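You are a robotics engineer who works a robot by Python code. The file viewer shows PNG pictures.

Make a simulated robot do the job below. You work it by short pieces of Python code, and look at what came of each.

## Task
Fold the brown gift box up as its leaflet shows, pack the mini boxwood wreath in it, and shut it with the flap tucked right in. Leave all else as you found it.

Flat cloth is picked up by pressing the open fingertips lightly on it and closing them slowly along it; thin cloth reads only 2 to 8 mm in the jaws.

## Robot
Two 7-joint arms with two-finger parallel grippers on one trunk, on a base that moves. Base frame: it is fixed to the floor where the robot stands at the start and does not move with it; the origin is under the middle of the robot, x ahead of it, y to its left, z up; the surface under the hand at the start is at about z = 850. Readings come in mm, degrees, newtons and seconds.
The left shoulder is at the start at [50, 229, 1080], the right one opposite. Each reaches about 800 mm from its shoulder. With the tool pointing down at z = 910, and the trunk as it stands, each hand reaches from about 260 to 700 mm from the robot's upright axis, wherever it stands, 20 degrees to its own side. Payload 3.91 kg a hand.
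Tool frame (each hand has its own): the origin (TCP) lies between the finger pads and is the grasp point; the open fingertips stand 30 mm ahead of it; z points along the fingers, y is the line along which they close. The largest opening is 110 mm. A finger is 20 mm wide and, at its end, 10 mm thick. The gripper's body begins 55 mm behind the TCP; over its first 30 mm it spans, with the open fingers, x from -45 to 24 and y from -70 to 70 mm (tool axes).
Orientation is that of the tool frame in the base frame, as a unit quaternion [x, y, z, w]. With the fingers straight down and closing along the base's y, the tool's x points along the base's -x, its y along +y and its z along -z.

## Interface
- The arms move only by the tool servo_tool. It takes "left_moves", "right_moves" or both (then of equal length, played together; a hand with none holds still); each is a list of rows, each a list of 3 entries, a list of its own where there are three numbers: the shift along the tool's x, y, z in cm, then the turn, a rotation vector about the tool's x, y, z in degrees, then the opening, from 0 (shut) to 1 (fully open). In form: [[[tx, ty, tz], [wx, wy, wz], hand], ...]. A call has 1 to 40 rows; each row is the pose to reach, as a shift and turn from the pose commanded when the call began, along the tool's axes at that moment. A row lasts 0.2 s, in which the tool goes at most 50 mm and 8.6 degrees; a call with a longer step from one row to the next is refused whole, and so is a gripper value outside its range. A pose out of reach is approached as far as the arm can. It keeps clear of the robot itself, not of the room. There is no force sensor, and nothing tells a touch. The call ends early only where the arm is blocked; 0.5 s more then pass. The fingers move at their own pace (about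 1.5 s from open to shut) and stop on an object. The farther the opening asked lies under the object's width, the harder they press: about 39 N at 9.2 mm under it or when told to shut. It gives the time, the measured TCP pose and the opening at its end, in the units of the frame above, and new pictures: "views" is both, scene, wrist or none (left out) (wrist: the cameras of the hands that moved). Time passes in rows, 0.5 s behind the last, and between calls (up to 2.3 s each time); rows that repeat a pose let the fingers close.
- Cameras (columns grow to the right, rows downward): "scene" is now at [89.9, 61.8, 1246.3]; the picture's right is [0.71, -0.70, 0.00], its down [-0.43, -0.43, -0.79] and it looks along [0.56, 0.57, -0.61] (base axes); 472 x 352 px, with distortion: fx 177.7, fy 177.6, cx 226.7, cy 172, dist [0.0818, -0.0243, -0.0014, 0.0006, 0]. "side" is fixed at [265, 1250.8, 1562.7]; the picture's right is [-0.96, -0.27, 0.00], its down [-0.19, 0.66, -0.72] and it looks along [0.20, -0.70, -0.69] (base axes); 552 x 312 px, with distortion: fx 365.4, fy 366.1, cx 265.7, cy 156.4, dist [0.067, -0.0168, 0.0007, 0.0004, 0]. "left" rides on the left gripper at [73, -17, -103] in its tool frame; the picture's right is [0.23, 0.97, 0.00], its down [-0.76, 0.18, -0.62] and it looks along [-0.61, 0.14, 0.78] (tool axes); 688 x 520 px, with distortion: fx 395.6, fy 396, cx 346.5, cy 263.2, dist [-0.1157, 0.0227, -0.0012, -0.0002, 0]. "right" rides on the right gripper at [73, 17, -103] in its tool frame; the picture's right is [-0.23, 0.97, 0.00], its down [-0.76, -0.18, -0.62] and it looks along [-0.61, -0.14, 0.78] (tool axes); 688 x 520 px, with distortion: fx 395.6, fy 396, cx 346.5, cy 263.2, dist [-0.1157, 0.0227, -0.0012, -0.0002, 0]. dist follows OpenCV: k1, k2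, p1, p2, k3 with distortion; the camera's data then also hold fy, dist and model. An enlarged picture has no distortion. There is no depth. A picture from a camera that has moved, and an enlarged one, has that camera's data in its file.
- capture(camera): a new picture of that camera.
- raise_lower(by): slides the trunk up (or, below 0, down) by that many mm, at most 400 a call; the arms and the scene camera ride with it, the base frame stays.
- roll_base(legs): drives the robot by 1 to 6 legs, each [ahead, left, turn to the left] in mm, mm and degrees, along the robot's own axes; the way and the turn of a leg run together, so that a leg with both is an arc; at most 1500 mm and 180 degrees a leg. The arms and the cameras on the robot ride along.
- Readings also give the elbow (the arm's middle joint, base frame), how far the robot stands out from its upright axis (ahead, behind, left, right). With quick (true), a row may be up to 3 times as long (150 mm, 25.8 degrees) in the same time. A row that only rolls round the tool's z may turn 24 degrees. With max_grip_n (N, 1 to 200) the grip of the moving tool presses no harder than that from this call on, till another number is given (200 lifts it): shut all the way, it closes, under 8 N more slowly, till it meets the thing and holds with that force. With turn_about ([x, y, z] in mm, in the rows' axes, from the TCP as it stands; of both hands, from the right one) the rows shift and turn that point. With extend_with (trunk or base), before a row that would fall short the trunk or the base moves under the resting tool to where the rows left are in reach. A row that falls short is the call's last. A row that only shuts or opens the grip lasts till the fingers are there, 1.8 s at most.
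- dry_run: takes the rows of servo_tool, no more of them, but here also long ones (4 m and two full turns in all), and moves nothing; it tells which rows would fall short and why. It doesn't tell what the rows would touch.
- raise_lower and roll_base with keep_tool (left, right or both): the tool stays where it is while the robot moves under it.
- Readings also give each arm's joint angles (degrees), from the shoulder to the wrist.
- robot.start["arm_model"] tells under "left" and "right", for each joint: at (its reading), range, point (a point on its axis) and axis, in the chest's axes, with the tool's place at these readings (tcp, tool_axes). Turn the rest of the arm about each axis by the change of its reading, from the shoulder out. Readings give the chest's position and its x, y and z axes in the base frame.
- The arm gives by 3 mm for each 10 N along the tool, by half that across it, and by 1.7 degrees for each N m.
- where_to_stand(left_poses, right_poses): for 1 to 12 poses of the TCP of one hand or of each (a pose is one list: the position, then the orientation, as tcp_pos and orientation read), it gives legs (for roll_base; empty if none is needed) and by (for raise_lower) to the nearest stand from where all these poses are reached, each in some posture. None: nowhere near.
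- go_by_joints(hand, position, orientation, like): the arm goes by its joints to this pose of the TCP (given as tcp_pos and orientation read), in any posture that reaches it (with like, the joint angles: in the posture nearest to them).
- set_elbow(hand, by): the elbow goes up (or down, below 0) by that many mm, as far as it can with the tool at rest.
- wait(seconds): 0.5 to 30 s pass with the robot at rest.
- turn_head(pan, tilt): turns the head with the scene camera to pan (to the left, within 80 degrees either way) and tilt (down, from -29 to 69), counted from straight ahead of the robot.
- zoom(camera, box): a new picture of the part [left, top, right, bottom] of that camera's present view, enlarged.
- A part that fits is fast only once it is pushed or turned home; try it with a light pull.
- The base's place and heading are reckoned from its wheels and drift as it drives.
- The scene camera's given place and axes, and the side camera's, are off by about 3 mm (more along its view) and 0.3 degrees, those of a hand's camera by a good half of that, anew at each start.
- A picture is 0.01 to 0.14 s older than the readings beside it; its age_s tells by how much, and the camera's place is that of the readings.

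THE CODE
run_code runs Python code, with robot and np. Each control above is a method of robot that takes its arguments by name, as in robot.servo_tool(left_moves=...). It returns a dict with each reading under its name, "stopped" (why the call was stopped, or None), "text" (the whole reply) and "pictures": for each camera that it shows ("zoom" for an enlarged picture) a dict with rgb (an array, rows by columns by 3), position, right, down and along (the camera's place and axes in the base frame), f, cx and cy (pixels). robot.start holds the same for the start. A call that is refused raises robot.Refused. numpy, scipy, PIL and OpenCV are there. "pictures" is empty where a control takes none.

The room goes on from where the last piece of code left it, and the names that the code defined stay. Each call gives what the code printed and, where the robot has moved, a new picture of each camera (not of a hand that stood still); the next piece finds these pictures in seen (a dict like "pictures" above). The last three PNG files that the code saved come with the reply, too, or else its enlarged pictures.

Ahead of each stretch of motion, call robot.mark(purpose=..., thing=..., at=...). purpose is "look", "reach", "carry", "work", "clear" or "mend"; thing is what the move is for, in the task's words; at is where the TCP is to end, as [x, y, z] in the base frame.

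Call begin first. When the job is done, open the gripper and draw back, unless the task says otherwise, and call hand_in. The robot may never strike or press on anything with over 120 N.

Request:
begin()

```text
The code runs in /workdir/runs/start0.
time: 0.0
left_tcp_pos: [303.6, 367.9, 1008.4]
left_orientation: [0.0, 1.0, 0.0, 0.0]
left_finger_gap: 110.0
left_joint angles: [13.4, 108.4, 1.9, 126.0, 113.7, -91.8, 34.5]
left_elbow: [45.9, 524.0, 1183.8]
right_tcp_pos: [413.4, 40.9, 1088.6]
right_orientation: [0.0, 1.0, 0.0, 0.0]
right_finger_gap: 110.0
right_joint angles: [101.2, 2.3, -66.6, 79.4, 97.5, -115.2, 81.1]
right_elbow: [351.1, -221.4, 1149.9]
trunk travel left (down, up): [-300.0, 203.0]
robot x, y, heading: [-2.9, -2.6, 0.1]
stands out: [460.0, 295.0, 595.0, 295.0]
chest position: [-1.1, 0.5, 1080.2]
chest axes: [[1.0, 0.0, 0.0], [0.0, 1.0, 0.0], [0.0, 0.0, 1.0]]
head pan, tilt: [45.5, 37.5]
at 0 s; pictures: scene, right, left, side
```

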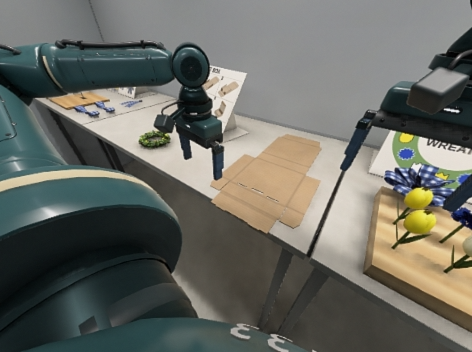

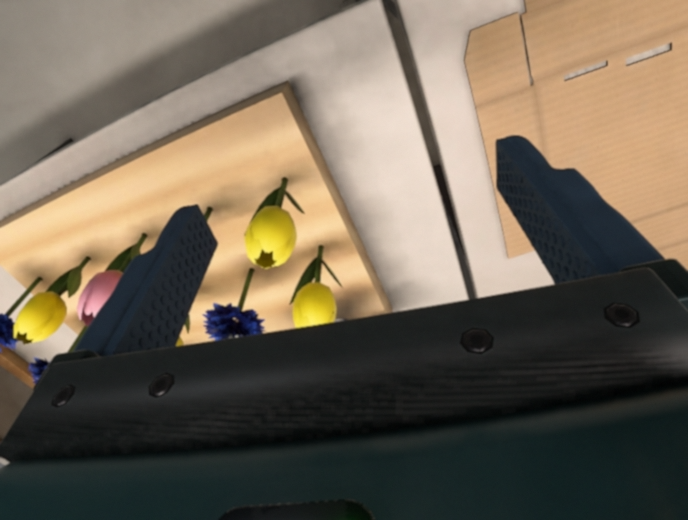

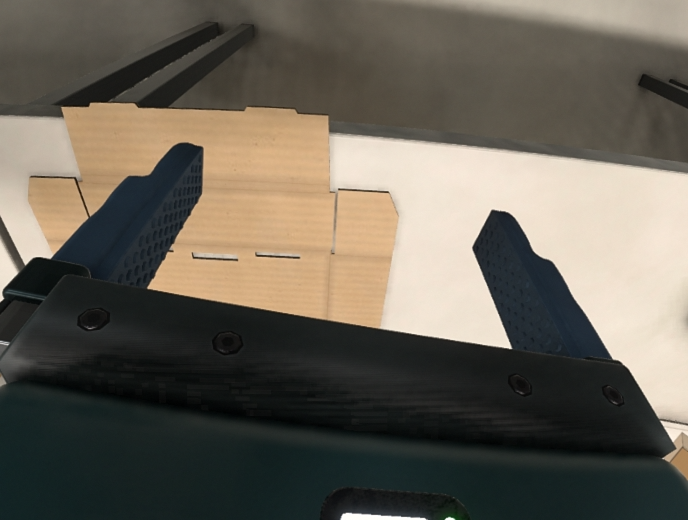

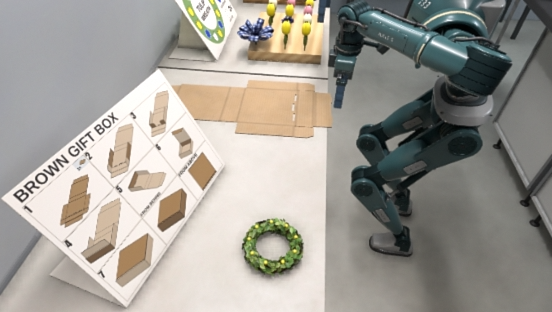

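```python
import numpy as np, cv2, pickle
from PIL import Image
print(robot.start.keys())
print({k:(v if k!='rgb' else v.shape) for k,v in robot.start['pictures']['side'].items()})
def save(p,name,scale=1):
    im=Image.fromarray(p['rgb'] if isinstance(p,dict) else p)
    if scale!=1: im=im.resize((int(im.width*scale),int(im.height*scale)),Image.LANCZOS)
    im.save(name)
z=robot.zoom(camera='side',box=[0,60,240,312]);save(z['pictures']['zoom'],'a.png')
print(z['pictures']['zoom']['rgb'].shape)
z=robot.zoom(camera='side',box=[160,60,350,160]);save(z['pictures']['zoom'],'b.png')
z=robot.zoom(camera='scene',box=[200,120,340,250]);save(z['pictures']['zoom'],'c.png')
print(z['text'])
print(robot.start['arm_model'])
```

```text
dict_keys(['stopped', 'text', 'time', 'left_tcp_pos', 'left_orientation', 'left_finger_gap', 'left_joint angles', 'left_elbow', 'right_tcp_pos', 'right_orientation', 'right_finger_gap', 'right_joint angles', 'right_elbow', 'trunk travel left (down, up)', 'robot x, y, heading', 'stands out', 'chest position', 'chest axes', 'head pan, tilt', 'pictures', 'arm_model'])
{'position': array([ 265. , 1250.8, 1562.7]), 'right': array([-0.962, -0.273,  0.   ]), 'down': array([-0.1883,  0.6635, -0.7241]), 'along': array([ 0.1977, -0.6966, -0.6897]), 'f': 365.4, 'cx': 265.7, 'cy': 156.4, 'fy': 366.1, 'dist': array([ 0.067 , -0.0168,  0.0007,  0.0004,  0.    ]), 'model': 'radial', 'age_s': 0.04, 'rgb': (312, 552, 3)}
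(315, 552, 3)
2.73 times; it has an f, cx and cy of its own
{'left': {'at': [13.4, 108.39, 1.87, 126.03, 113.72, -91.78, 34.53], 'range': [[-66.0, 170.0], [-23.0, 147.0], [-147.0, 147.0], [2.0, 144.0], [-164.0, 164.0], [-115.0, 115.0], [-172.0, 172.0]], 'point': [[50.0, 164.6, 0.0], [50.0, 229.0, 0.0], [43.2, 317.2, 28.5], [46.6, 523.0, 100.4], [135.9, 483.8, 111.4], [303.8, 368.2, 117.8], [303.9, 368.2, 62.8]], 'axis': [[0.0, -1.0, 0.0], [0.9728, 0.0, 0.2317], [0.0731, -0.9489, -0.307], [0.2515, 0.3154, -0.915], [-0.8235, 0.5665, -0.0311], [-0.5668, -0.8239, -0.0002], [-0.0001, -0.0002, 1.0]], 'slides': [False, False, False, False, False, False, False], 'tcp': [303.9, 368.3, -72.2], 'tool_axes': [[-1.0, 0.0, -0.0001], [0.0, 1.0, 0.0002], [0.0001, 0.0002, -1.0]]}, 'right': {'at': [101.22, 2.29, -66.62, 79.38, 97.46, -115.17, 81.1], 'range': [[-66.0, 170.0], [-23.0, 147.0], [-147.0, 147.0], [2.0, 144.0], [-164.0, 164.0], [-115.0, 115.0], [-172.0, 172.0]], 'point': [[50.0, -164.6, 0.0], [50.0, -229.0, 0.0], [141.1, -232.7, 18.1], [353.0, -223.1, 68.2], [385.9, -141.4, 111.4], [414.5, 41.0, 198.2], [414.5, 41.0, 143.2]], 'axis': [[0.0, -1.0, 0.0], [0.1946, 0.0, -0.9809], [0.9801, -0.04, 0.1945], [-0.1942, -0.3966, 0.8972], [0.1401, 0.8941, 0.4255], [0.9879, -0.1551, 0.0006], [0.0006, 0.0002, -1.0]], 'slides': [False, False, False, False, False, False, False], 'tcp': [414.6, 41.0, 8.2], 'tool_axes': [[-1.0, 0.0004, -0.0006], [0.0004, 1.0, 0.0002], [0.0006, 0.0002, -1.0]]}}
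at 0 s; pictures: a.png, b.png, c.png
```

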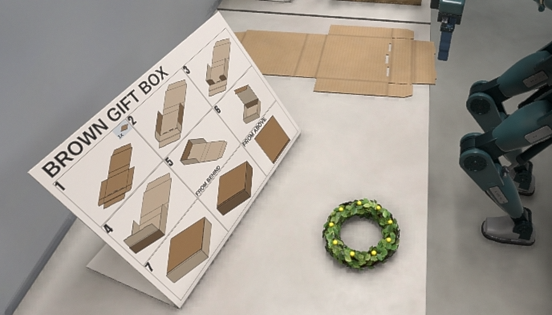

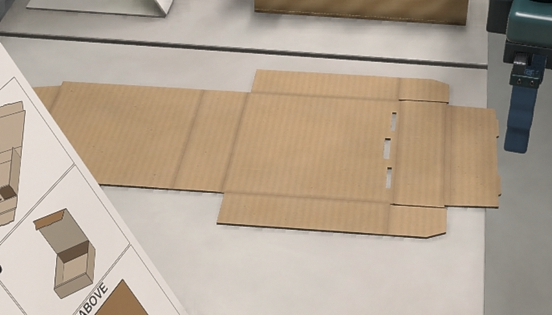

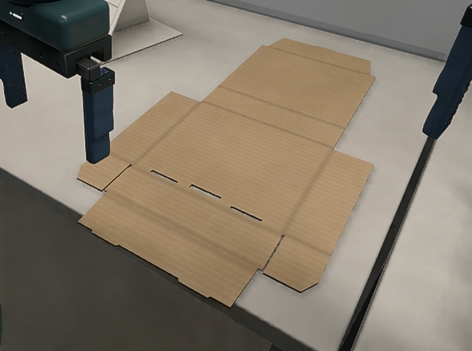

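```python
z=robot.zoom(camera='side',box=[50,125,145,230]);save(z['pictures']['zoom'],'a.png',2)
z=robot.zoom(camera='side',box=[120,80,212,180]);save(z['pictures']['zoom'],'b.png',2)
z=robot.zoom(camera='side',box=[70,190,190,300]);save(z['pictures']['zoom'],'c.png',2)
```

```text
at 0 s; pictures: a.png, b.png, c.png
```

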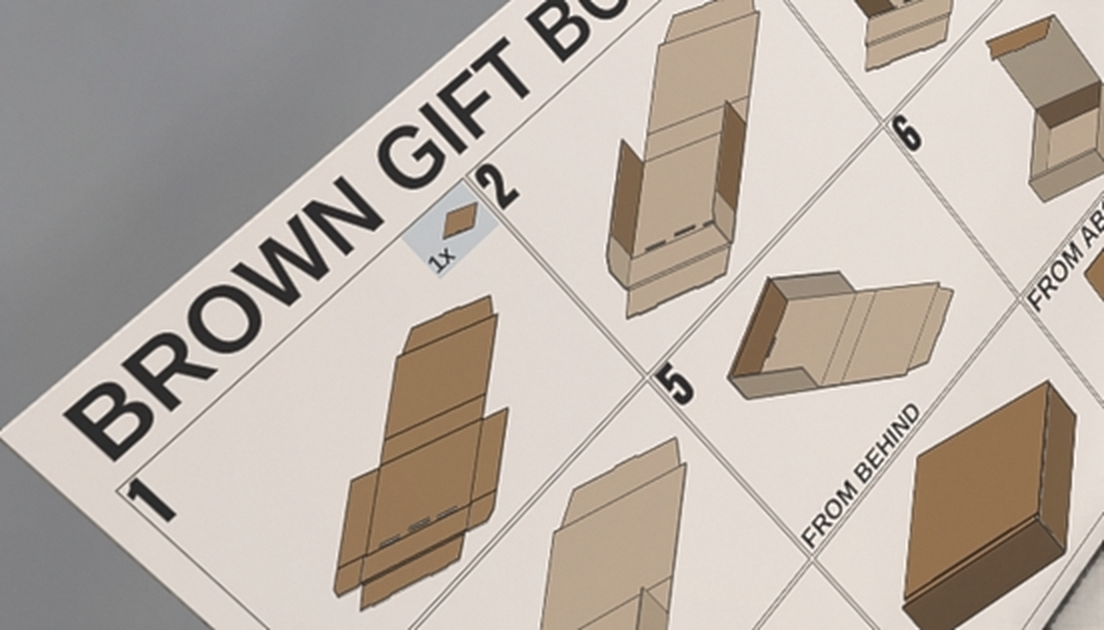

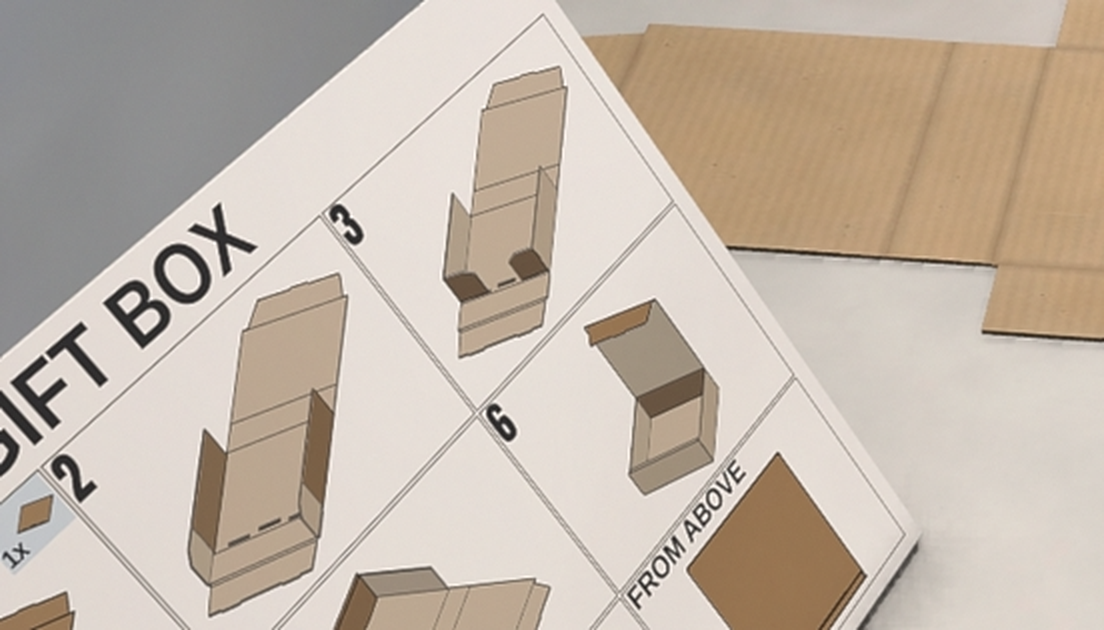

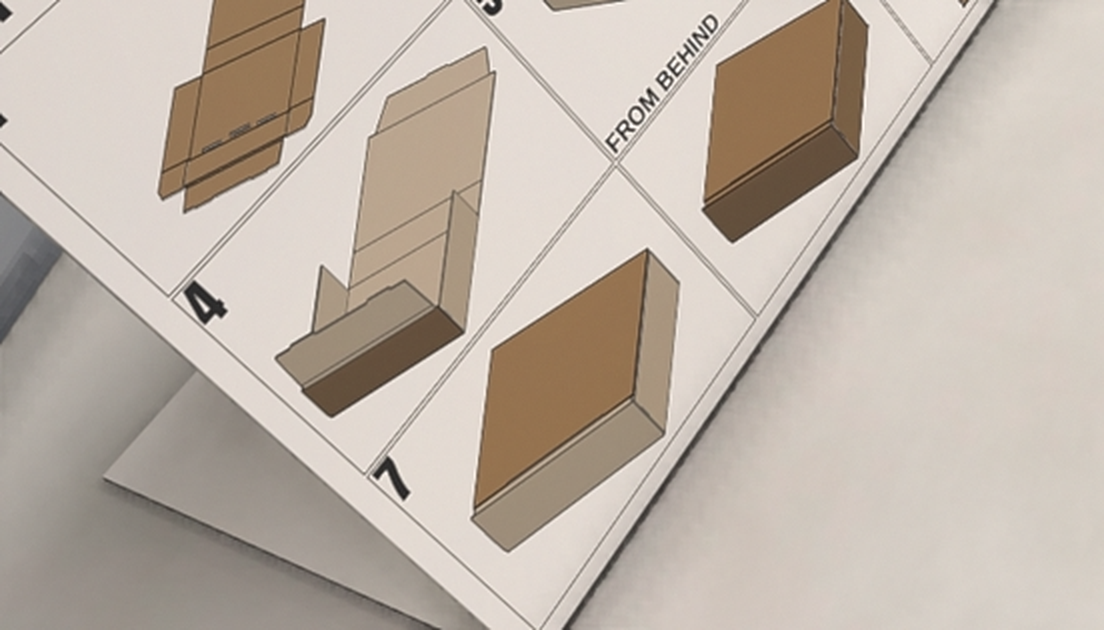

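```python
def cam_R(p): return np.array([p['right'],p['down'],p['along']],float)
def Kof(p): return np.array([[p['f'],0,p['cx']],[0,p.get('fy',p['f']),p['cy']],[0,0,1.]])
def dist_of(p):
    d=p.get('dist',None)
    return np.zeros(5) if d is None else np.array(d,float)
def proj(p,X):
    X=np.atleast_2d(np.array(X,float))
    c=(X-np.array(p['position']))@cam_R(p).T
    x=c[:,0]/c[:,2];y=c[:,1]/c[:,2]
    k1,k2,p1,p2,k3=dist_of(p)
    r2=x*x+y*y; rad=1+k1*r2+k2*r2*r2+k3*r2**3
    xd=x*rad+2*p1*x*y+p2*(r2+2*x*x); yd=y*rad+p1*(r2+2*y*y)+2*p2*x*y
    K=Kof(p)
    return np.stack([K[0,0]*xd+K[0,2],K[1,1]*yd+K[1,2]],1)
def ray(p,uv):
    uv=np.array(uv,float).reshape(-1,1,2)
    n=cv2.undistortPointsIter(uv,Kof(p),dist_of(p),None,None,(3,50,1e-9)).reshape(-1,2)
    d=np.c_[n,np.ones(len(n))]@cam_R(p)
    return d/np.linalg.norm(d,axis=1,keepdims=True)
def onz(p,uv,z):
    d=ray(p,uv);o=np.array(p['position'])
    return o+d*((z-o[2])/d[:,2])[:,None]
def tri(obs):
    A=np.zeros((3,3));b=np.zeros(3)
    for p,uv in obs:
        d=ray(p,uv)[0];M=np.eye(3)-np.outer(d,d);A+=M;b+=M@np.array(p['position'])
    X=np.linalg.solve(A,b)
    return X,[np.round(proj(p,X)[0]-np.array(uv),1) for p,uv in obs]
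def ortho(p,x0,x1,y0,y1,z,s=2.0,grid=50):
    # image: up = +x, left = +y
    H=int((x1-x0)*s);W=int((y1-y0)*s)
    xs=x1-(np.arange(H)+.5)/s; ys=y1-(np.arange(W)+.5)/s
    X,Y=np.meshgrid(xs,ys,indexing='ij')
    uv=proj(p,np.c_[X.ravel(),Y.ravel(),np.full(X.size,z)]).astype(np.float32).reshape(H,W,2)
    im=cv2.remap(p['rgb'],uv[...,0],uv[...,1],cv2.INTER_CUBIC)
    if grid:
        for x in np.arange(np.ceil(x0/grid)*grid,x1,grid):
            r=int((x1-x)*s); cv2.line(im,(0,r),(12,r),(255,0,0),1); cv2.putText(im,str(int(x)),(14,r+4),0,0.4,(255,0,0),1)
            for y in np.arange(np.ceil(y0/grid)*grid,y1,grid):
                c=int((y1-y)*s); cv2.drawMarker(im,(c,r),(255,0,0),0,6,1)
        for y in np.arange(np.ceil(y0/grid)*grid,y1,grid):
            c=int((y1-y)*s); cv2.putText(im,str(int(y)),(c-12,12),0,0.4,(255,0,0),1)
    return im
P0=robot.start['pictures']
zs=robot.zoom(camera='side',box=[160,60,350,160])['pictures']['zoom']
zc=robot.zoom(camera='scene',box=[200,120,340,250])['pictures']['zoom']
print({k:v for k,v in zc.items() if k!='rgb'})
save(ortho(zs,260,800,120,460,852,1.8),'a.png')
save(ortho(zc,260,800,120,460,852,1.8),'b.png')
save(ortho(P0['left'],260,520,120,460,852,2.5),'c.png')
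```

```text
{'position': array([  89.9,   61.8, 1246.3]), 'right': array([ 0.7136, -0.7006,  0.    ]), 'down': array([-0.4264, -0.4343, -0.7934]), 'along': array([ 0.5558,  0.5662, -0.6087]), 'f': 485.1, 'cx': 122.0, 'cy': 140.5, 'age_s': 0.049}
at 0 s; pictures: a.png, b.png, c.png
```

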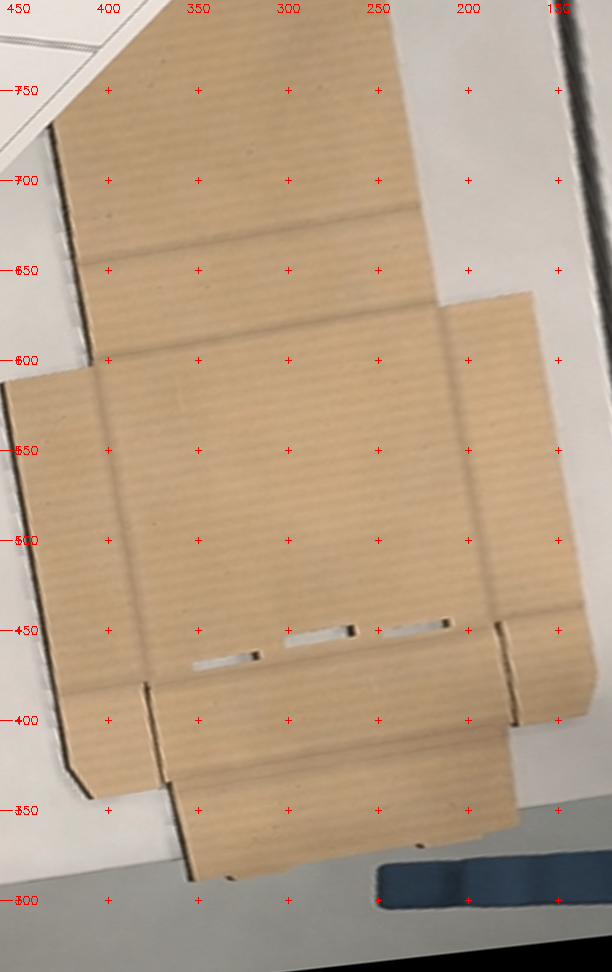

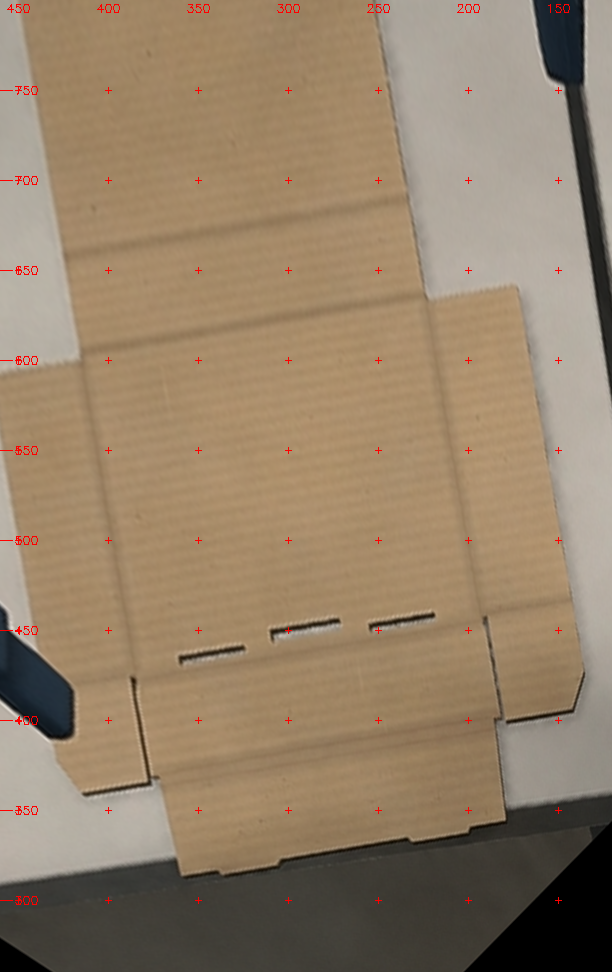

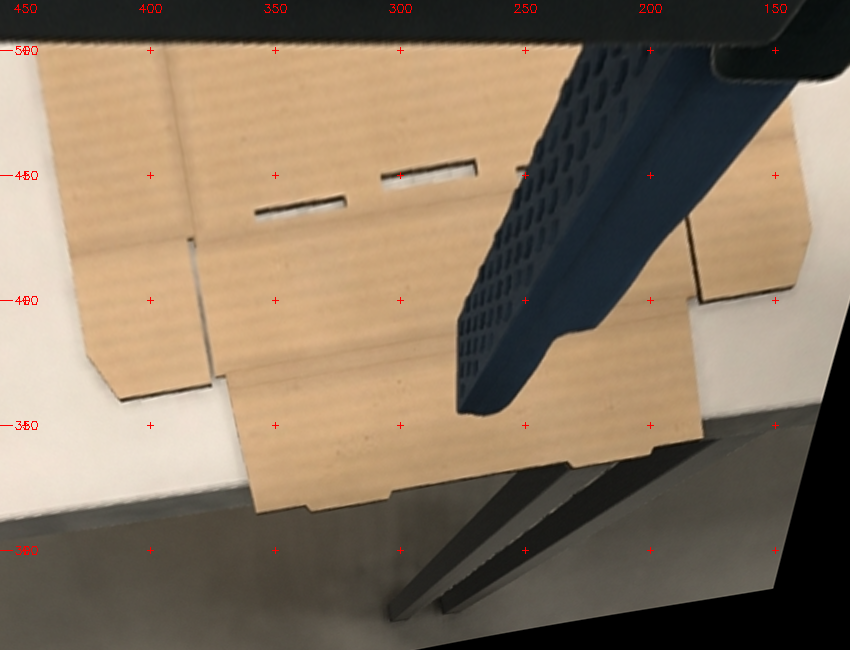

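```python
zl=robot.zoom(camera='left',box=[0,80,420,340])['pictures']['zoom']
zr=robot.zoom(camera='right',box=[380,0,688,280])['pictures']['zoom']
zc1=robot.zoom(camera='scene',box=[205,165,325,245])['pictures']['zoom']
zc2=robot.zoom(camera='scene',box=[245,125,330,185])['pictures']['zoom']
save(zl,'a.png',2);save(zr,'b.png',2);save(zc2,'c.png',2)
print(zl['rgb'].shape,zr['rgb'].shape,zc2['rgb'].shape)
```

```text
(516, 688, 3) (516, 688, 3) (351, 472, 3)
at 0 s; pictures: a.png, b.png, c.png
```

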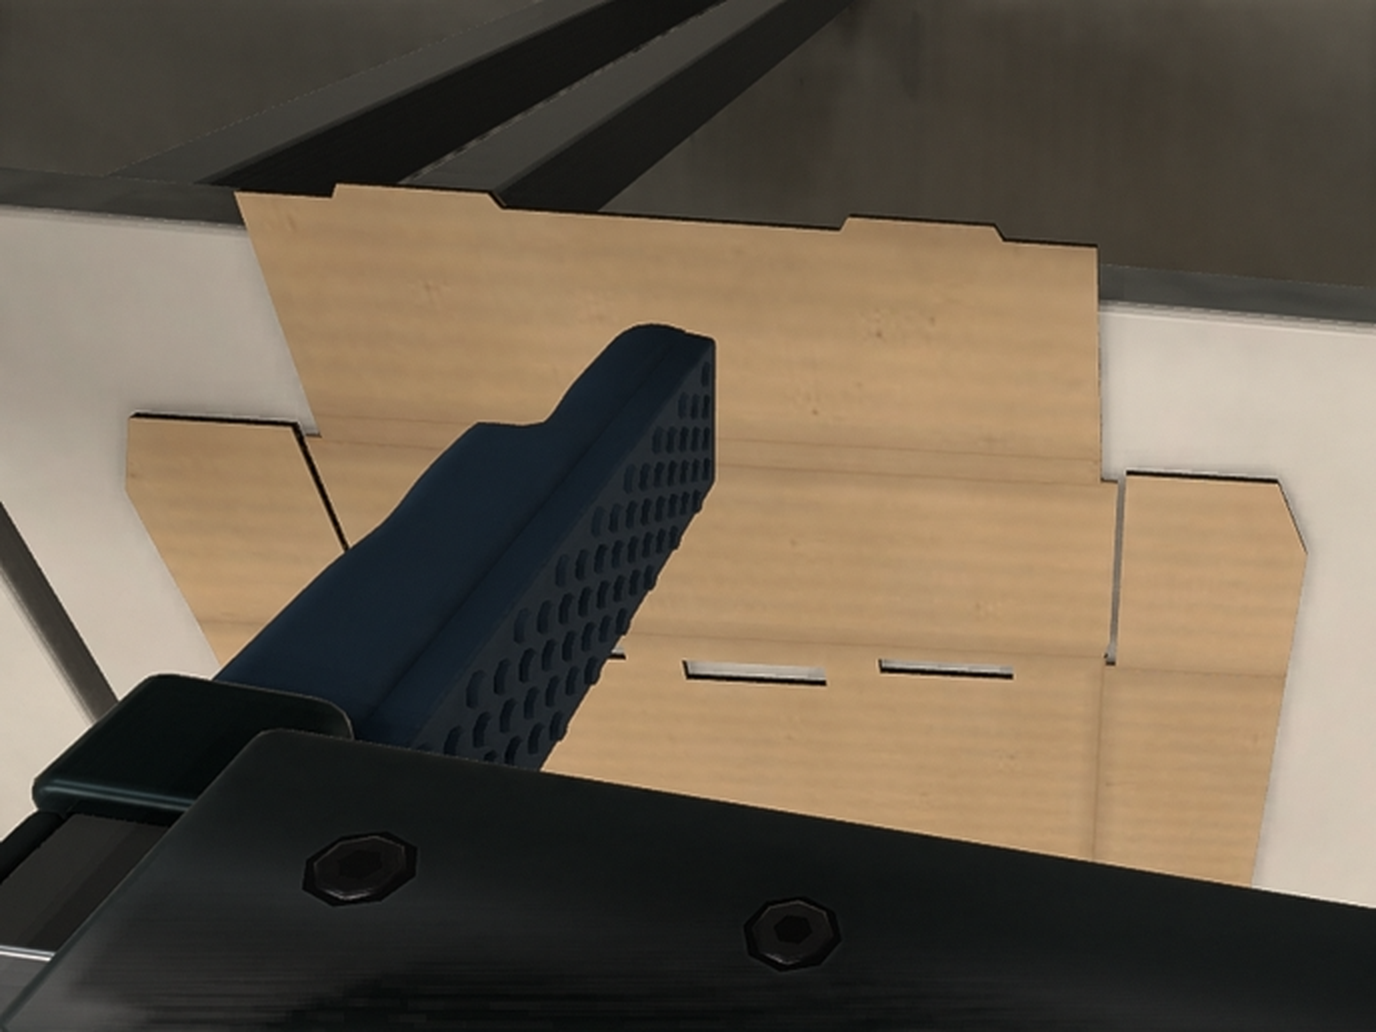

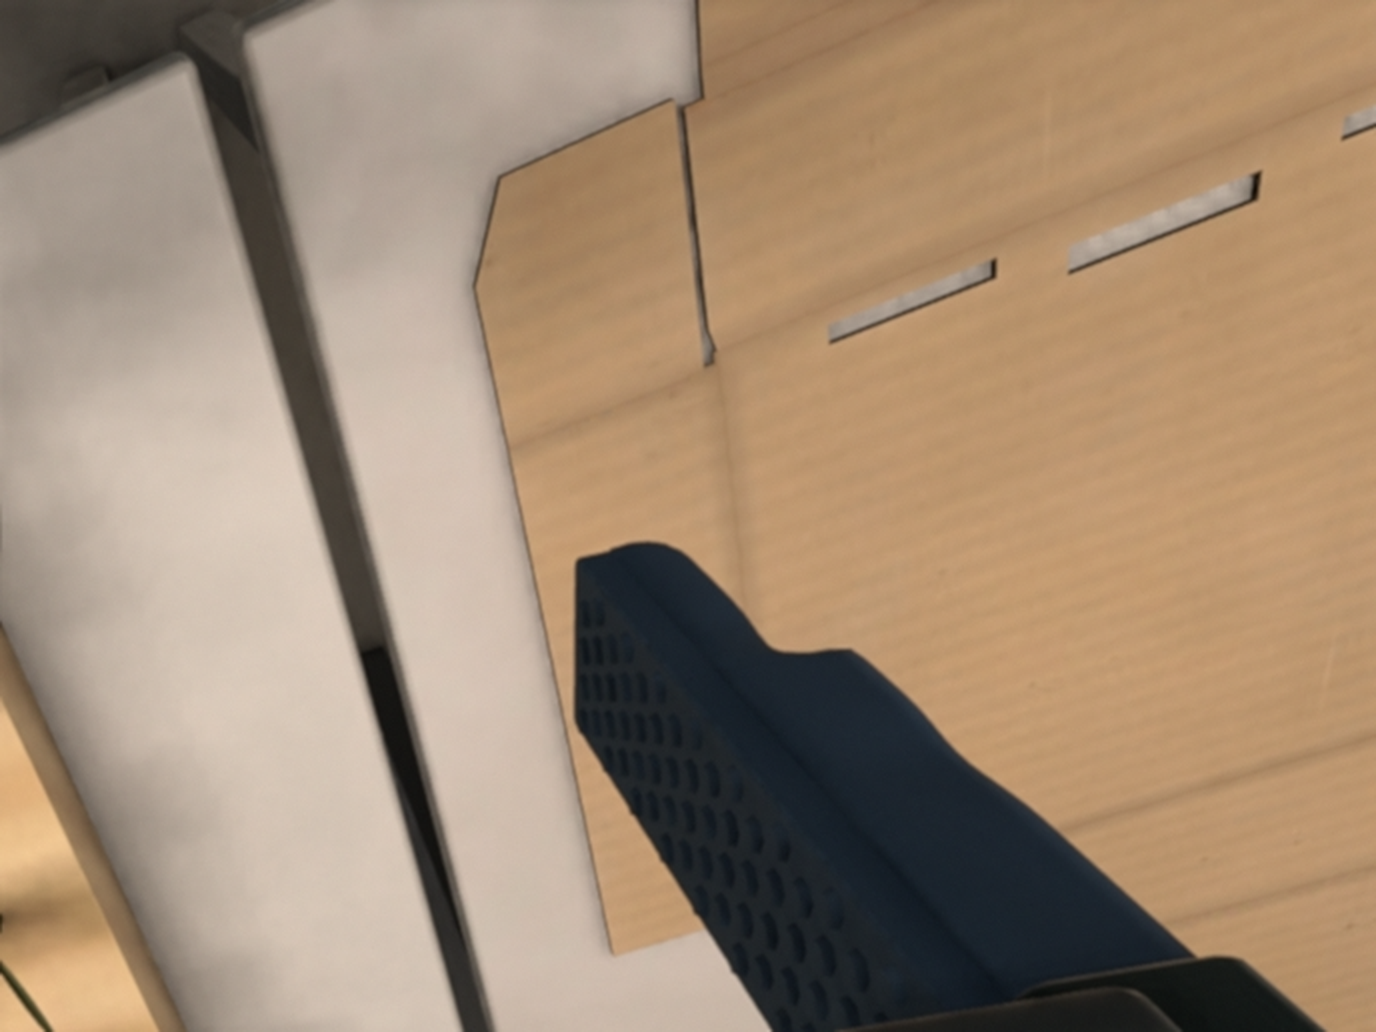

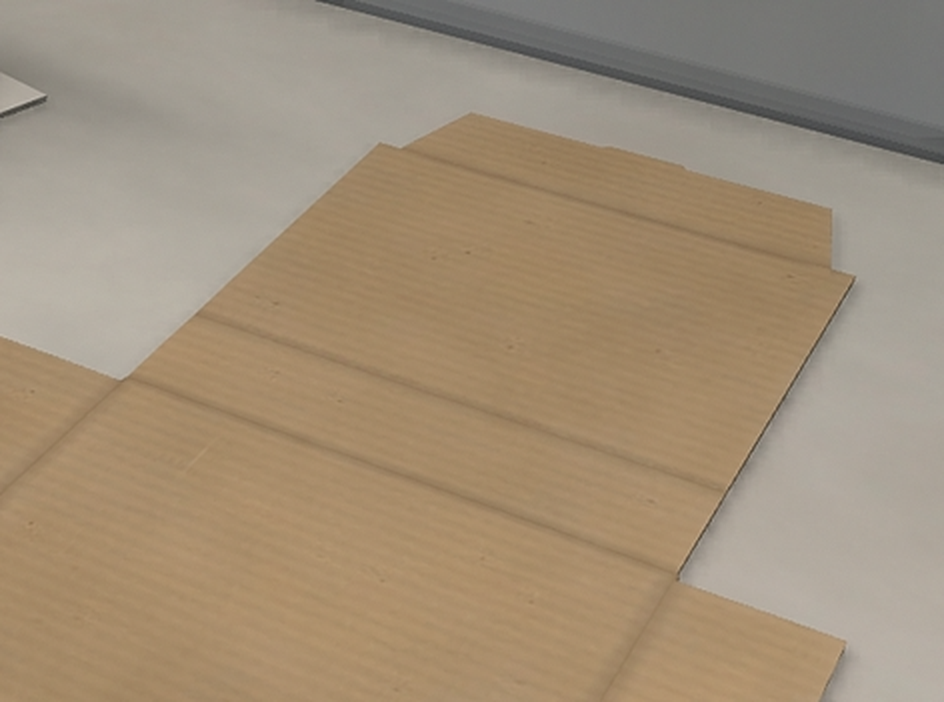

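```python
save(ortho(P0['side'],100,1100,-200,1200,853,0.8,100),'a.png')
save(ortho(P0['scene'],100,1100,-200,1200,853,0.8,100),'b.png')
zw=robot.zoom(camera='side',box=[225,200,325,290])['pictures']['zoom'];save(zw,'c.png',2)
```

```text
at 0 s; pictures: a.png, b.png, c.png
```

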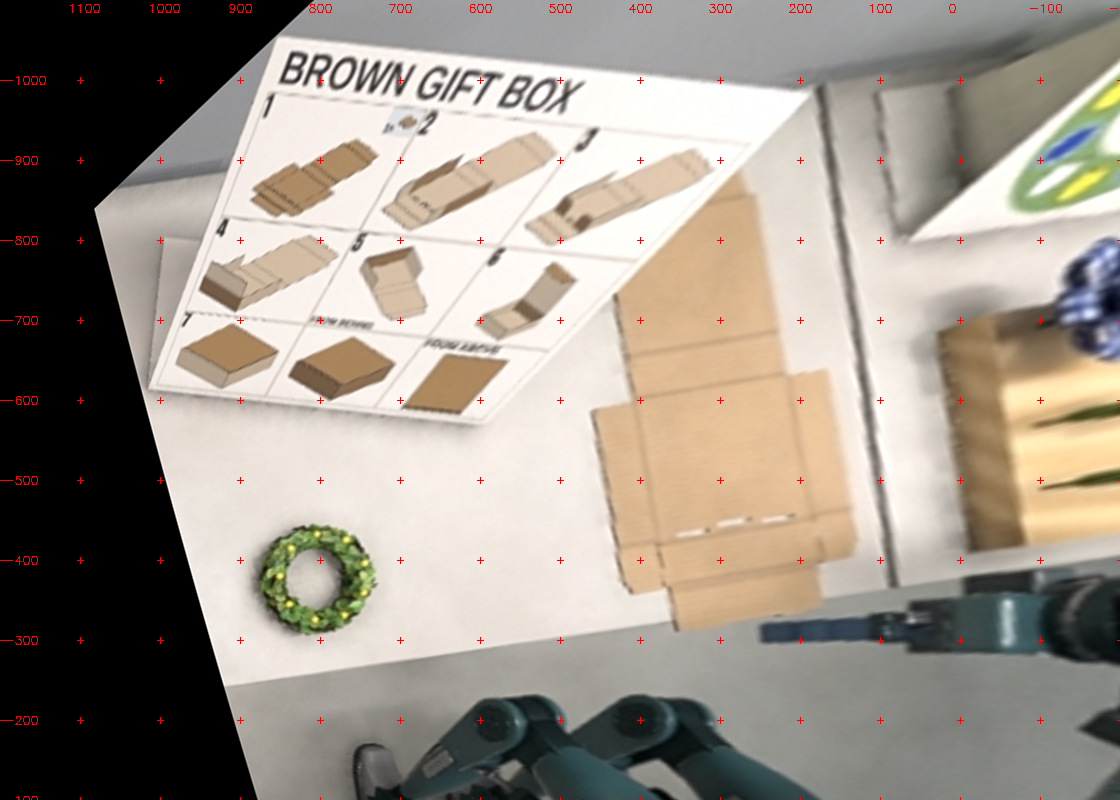

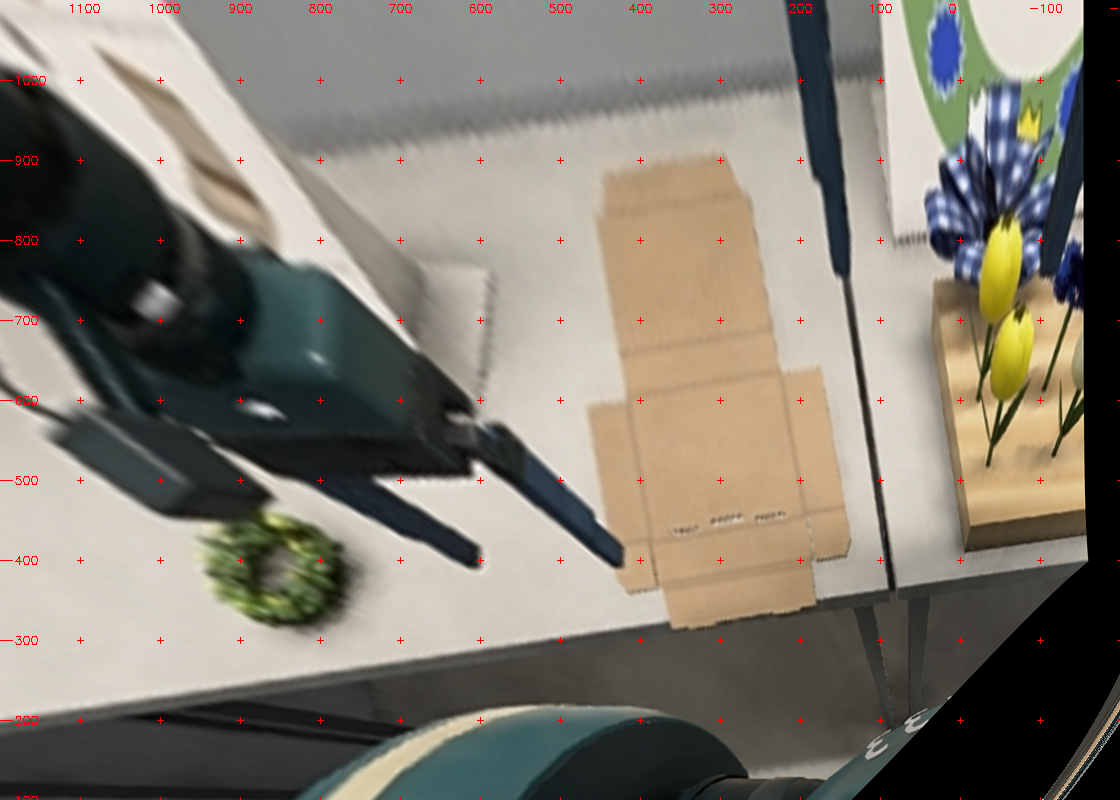

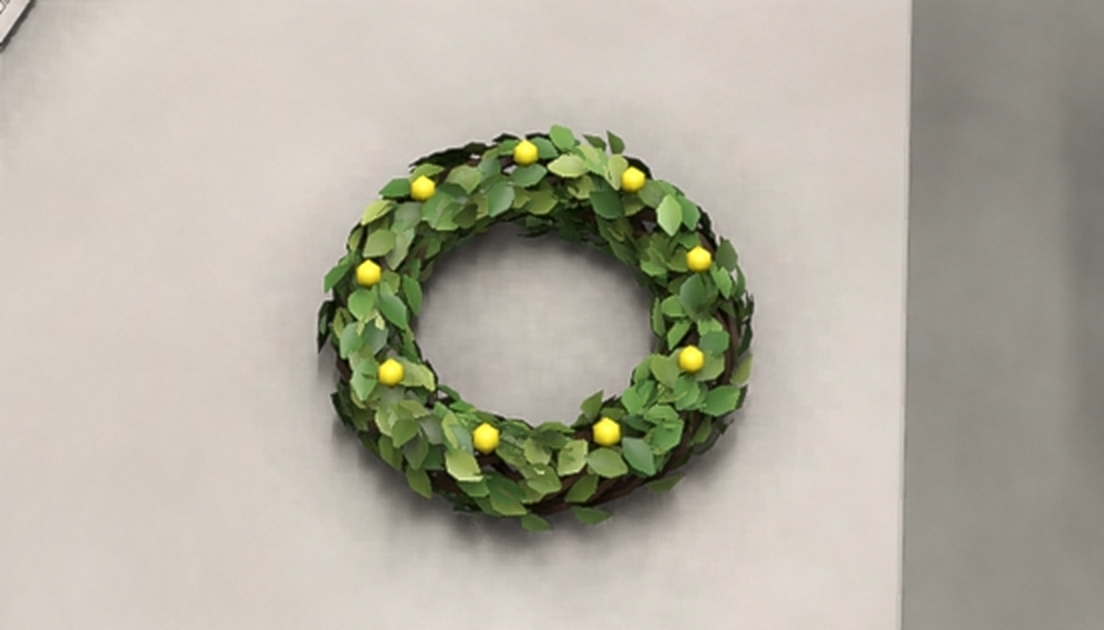

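```python
h=lambda x,y:((x+.5)/2-.5,(y+.5)/2-.5)
for a,b in [((129,417),(499,177)),((126,489),(474,287)),((294,428),(674,99)),((684,661),(1068,247)),((825,668),(1261,171)),((826,685),(1257,201)),((689,679),(1069,273))]:
    X,e=tri([(zl,h(*a)),(zr,h(*b))]);print(X.round(1),e)
save(zc1,'a.png',3)
zs1=robot.zoom(camera='side',box=[228,72,338,142])['pictures']['zoom'];save(zs1,'b.png',2.5)
```

```text
[405.7 140.6 850.5] [array([-1.3, -2.4]), array([1.3, 2.3])]
[427.2 134.2 850.5] [array([-1.1, -2.1]), array([1.2, 1.9])]
[399.5 178.6 850.8] [array([-1.2, -2.6]), array([1.3, 2.6])]
[449.7 269.2 851.8] [array([-0.4, -1.3]), array([0.9, 1.2])]
[442.8 307.3 852.6] [array([-0.3, -1. ]), array([0.7, 0.9])]
[448.8 308.  852.8] [array([-0.2, -0.6]), array([0.4, 0.6])]
[455.5 270.5 852.1] [array([-0.4, -1.3]), array([0.9, 1.2])]
at 0 s; pictures: a.png, b.png
```

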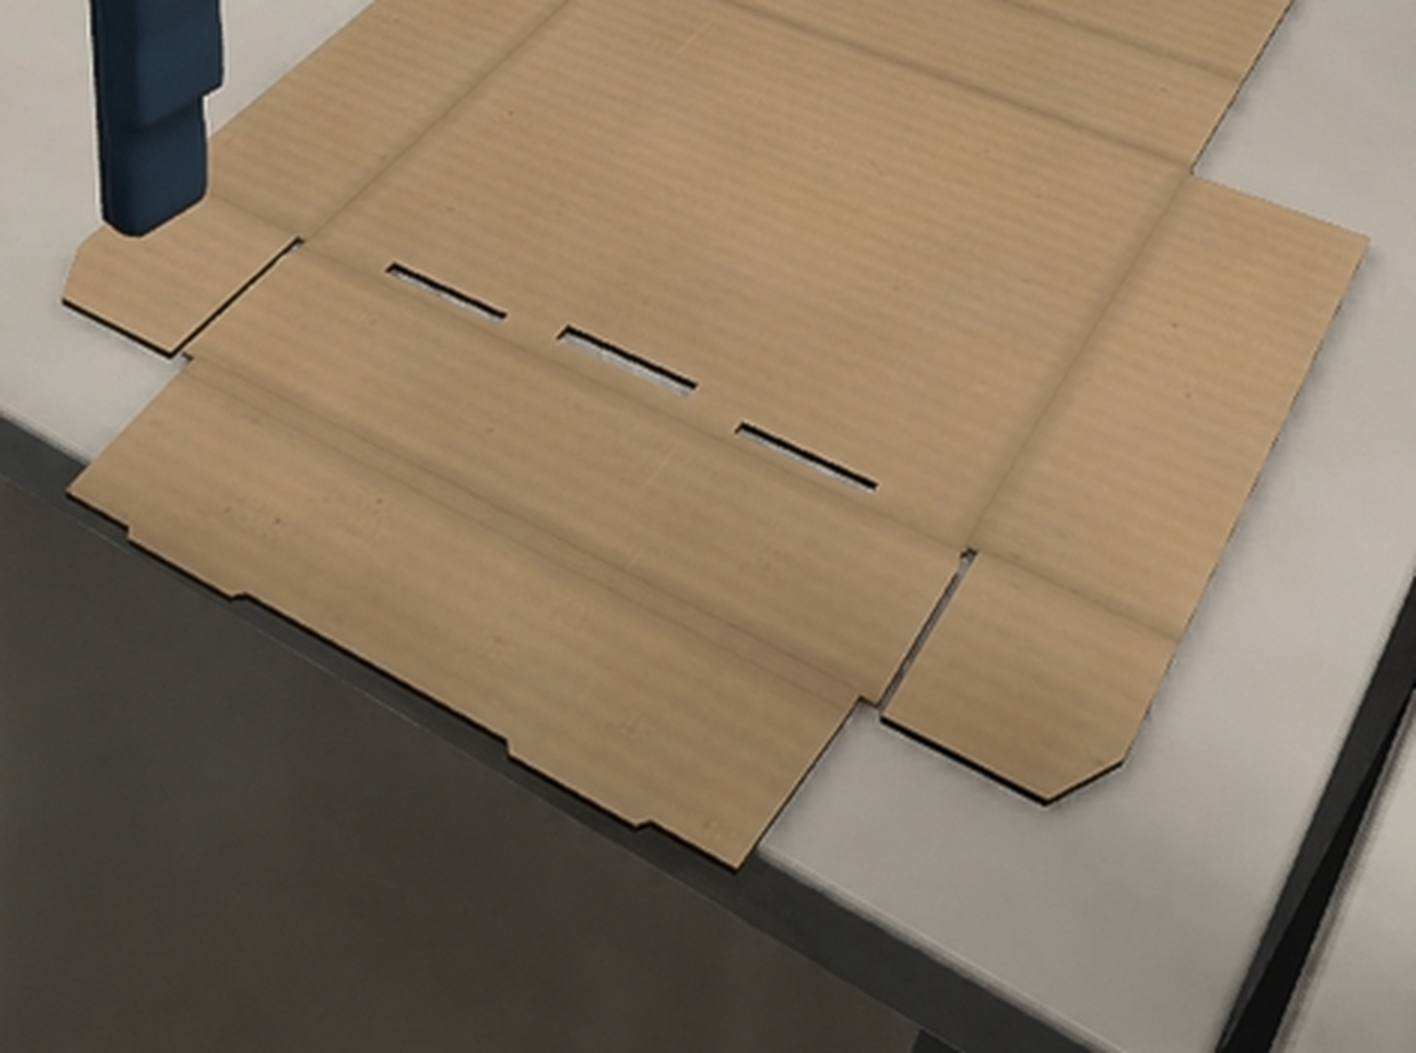

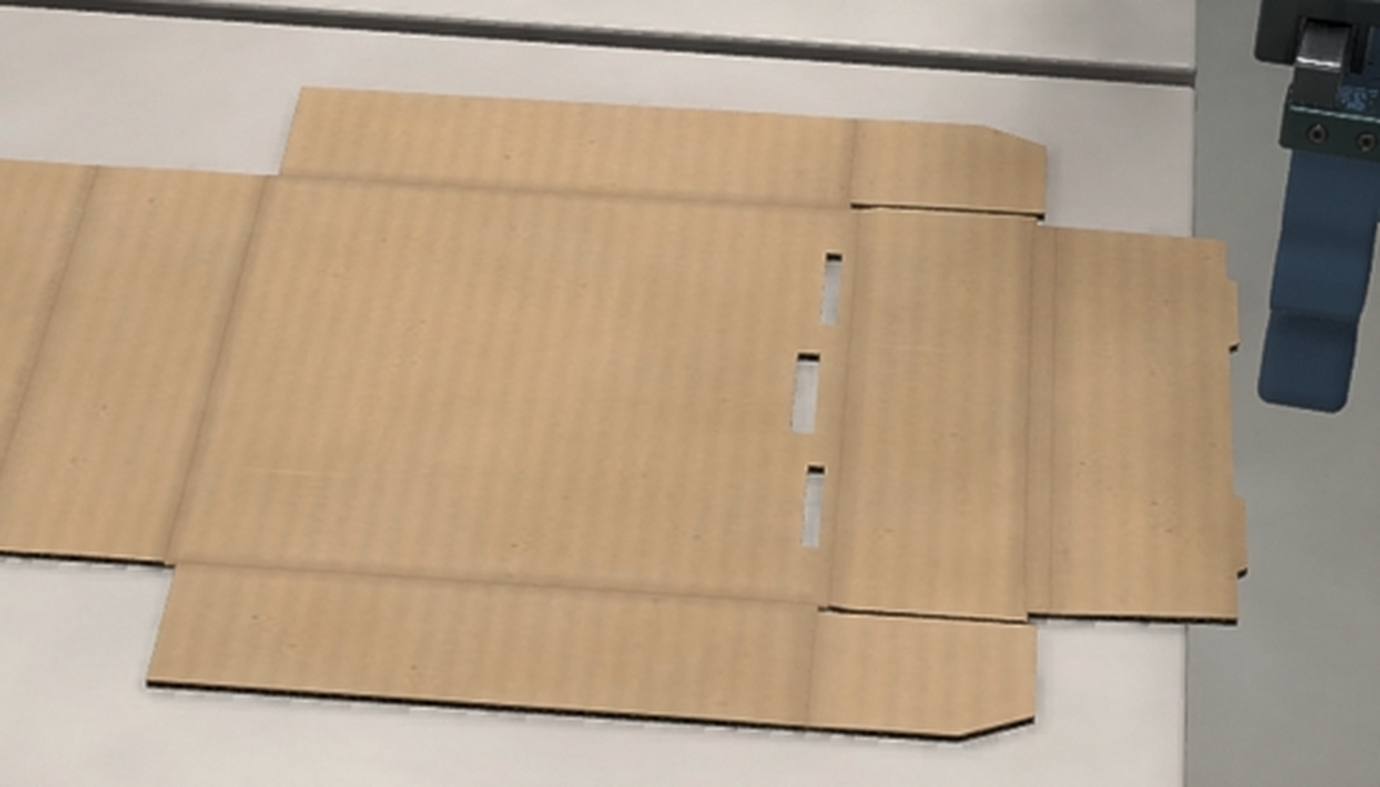

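```python
def sc(x,y,s): return ((x+.5)/s-.5,(y+.5)/s-.5)
Z=852.7
L={'iwR':(235,192),'iwL':(1097,247),'tabR1':(337,184),'tabR2':(489,193),'tabR1b':(332,198),'tabR2b':(499,208),'tabL1':(849,217),'tabL2':(996,227),'earRo':(129,417),'earRc':(126,489),'earRi':(294,428),'earLi':(1126,476),'earLo':(1277,484),'earLc':(1306,553),'fwL':(1117,482),'stripL':(1101,481),'stripL2':(1100,456),'notchL':(1115,665),'notchL2':(1105,664),'slotM1':(684,661),'slotM2':(826,685),'slotL1':(879,660),'slotL2':(1012,679),'sideCr':(1094,850),'sideOut':(1254,880),'earCr':(1287,675),'frontCr':(900,648),'stripCr1':(900,446),'stripCr2':(900,471)}
LP={k:onz(zl,[sc(*v,2)],Z)[0] for k,v in L.items()}
S={'iwR':(736,866),'iwL':(66,491),'earRo':(1046,798),'earRc':(1123,759),'earRi':(881,715),'earLi':(171,351),'earLo':(62,298),'sideRback':(1370,236),'sideRin':(1196,175),'backCrR':(1190,166),'notchR':(976,550),'notchL':(298,238),'lidCrR':(1240,78),'earCrR':(1178,641)}
SP={k:onz(zc1,[sc(*v,3)],Z)[0] for k,v in S.items()}
S2={'lidL':(380,142),'lidR':(856,276),'flapL0':(401,149),'flapR0':(831,269),'flapL1':(472,113),'flapR1':(832,209),'tab1':(606,146),'tab2':(683,164),'lidCrL':(198,313),'lidCrR':(724,490),'backCrL':(128,375),'backCrR':(679,574),'sideRback':(846,641)}
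SP2={k:onz(zc2,[sc(*v,2)],Z)[0] for k,v in S2.items()}
def frame(Lp,Rp):
    v=(Lp-Rp)[:2];v/=np.linalg.norm(v);u=np.array([v[1],-v[0]]);return u,v,(Lp+Rp)[:2]/2
for D in (LP,{**SP,**{k+'_2':v for k,v in SP2.items()}}):
    u,v,m=frame(D['earLo'],D['earRo']);print('ang',np.degrees(np.arctan2(u[1],u[0])),m)
    if D is LP: off=(LP['frontCr'][:2]-m)@u
    o=m+u*off;print('origin',o)
    for k,X in D.items(): print('  ',k,np.round([(X[:2]-o)@u,(X[:2]-o)@v],1))
print('edge',onz(zl,[sc(0,205,2),sc(1376,322,2)],850),onz(zc1,[sc(0,415,3),sc(1120,1052,3)],850))
```

```text
ang 9.500720124822898 [382.92853046 277.45844811]
origin [438.47558345 286.75455458]
   iwR [-110.2  -90.2]
   iwL [-110.6   90.6]
   tabR1 [-113.2  -68.3]
   tabR2 [-113.5  -37.1]
   tabR1b [-110.3  -70.3]
   tabR2b [-110.5  -35.8]
   tabL1 [-113.4   37.8]
   tabL2 [-113.4   68.9]
   earRo [ -56.3 -136.7]
   earRc [ -36.5 -146.5]
   earRi [-56.  -98.8]
   earLi [-56.1  99.6]
   earLo [-56.3 136.7]
   earLc [-37.2 146.7]
   fwL [-54.3  97.4]
   stripL [-54.3  93.5]
   stripL2 [-61.1  93. ]
   notchL [ 2.  99.5]
   notchL2 [ 1.8 96.7]
   slotM1 [  8.3 -18.7]
   slotM2 [14.2 19.3]
   slotL1 [ 4.5 34.8]
   slotL2 [ 8.7 71.1]
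   sideCr [75.1 96.1]
   sideOut [ 85.5 147.8]
   earCr [  2.3 147.2]
   frontCr [-0.  40.8]
   stripCr1 [-60.6  45. ]
   stripCr2 [-53.9  44.5]
ang 9.81585349394125 [382.07721498 277.76201674]
origin [437.57229839 287.36349624]
   iwR [-110.5  -91. ]
   iwL [-110.8   90.9]
   earRo [ -56.3 -137.9]
   earRc [ -36.7 -148.1]
   earRi [ -56.5 -100.4]
   earLi [-55.6 100.6]
   earLo [-56.3 137.9]
   sideRback [ 181.5 -147.8]
   sideRin [180.9 -99.1]
   backCrR [184.2 -96.4]
   notchR [  2.6 -99.8]
   notchL [ 2.5 99.7]
   lidCrR [238.4 -95.6]
   earCrR [   3.2 -147.9]
   lidL_2 [412.2  97.1]
   lidR_2 [411.2 -96.9]
   flapL0_2 [411.1  87.2]
   flapR0_2 [411.2 -87.7]
   flapL1_2 [462.5  75.4]
   flapR1_2 [462.3 -75.7]
   tab1_2 [465.   17.1]
   tab2_2 [467.3 -14.7]
   lidCrL_2 [238.6  96.1]
   lidCrR_2 [238.1 -96. ]
   backCrL_2 [185.4  97. ]
   backCrR_2 [184.2 -97.5]
   sideRback_2 [ 180.6 -147.9]
edge [[360.16143734 128.26901405 850.        ]
 [317.24639813 422.70551341 850.        ]] [[319.44218265 392.50651304 850.        ]
 [365.32768275 102.78285859 850.        ]]
at 0 s; pictures: none, as the robot has not moved
```

```python
za=robot.zoom(camera='side',box=[290,0,430,115])['pictures']['zoom'];save(za,'a.png',2.5)
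zb=robot.zoom(camera='scene',box=[130,35,260,190])['pictures']['zoom'];save(zb,'b.png',3)
zd=robot.zoom(camera='scene',box=[330,0,472,220])['pictures']['zoom'];save(zd,'c.png',3)
```

```text
at 0 s; pictures: a.png, b.png, c.png
```

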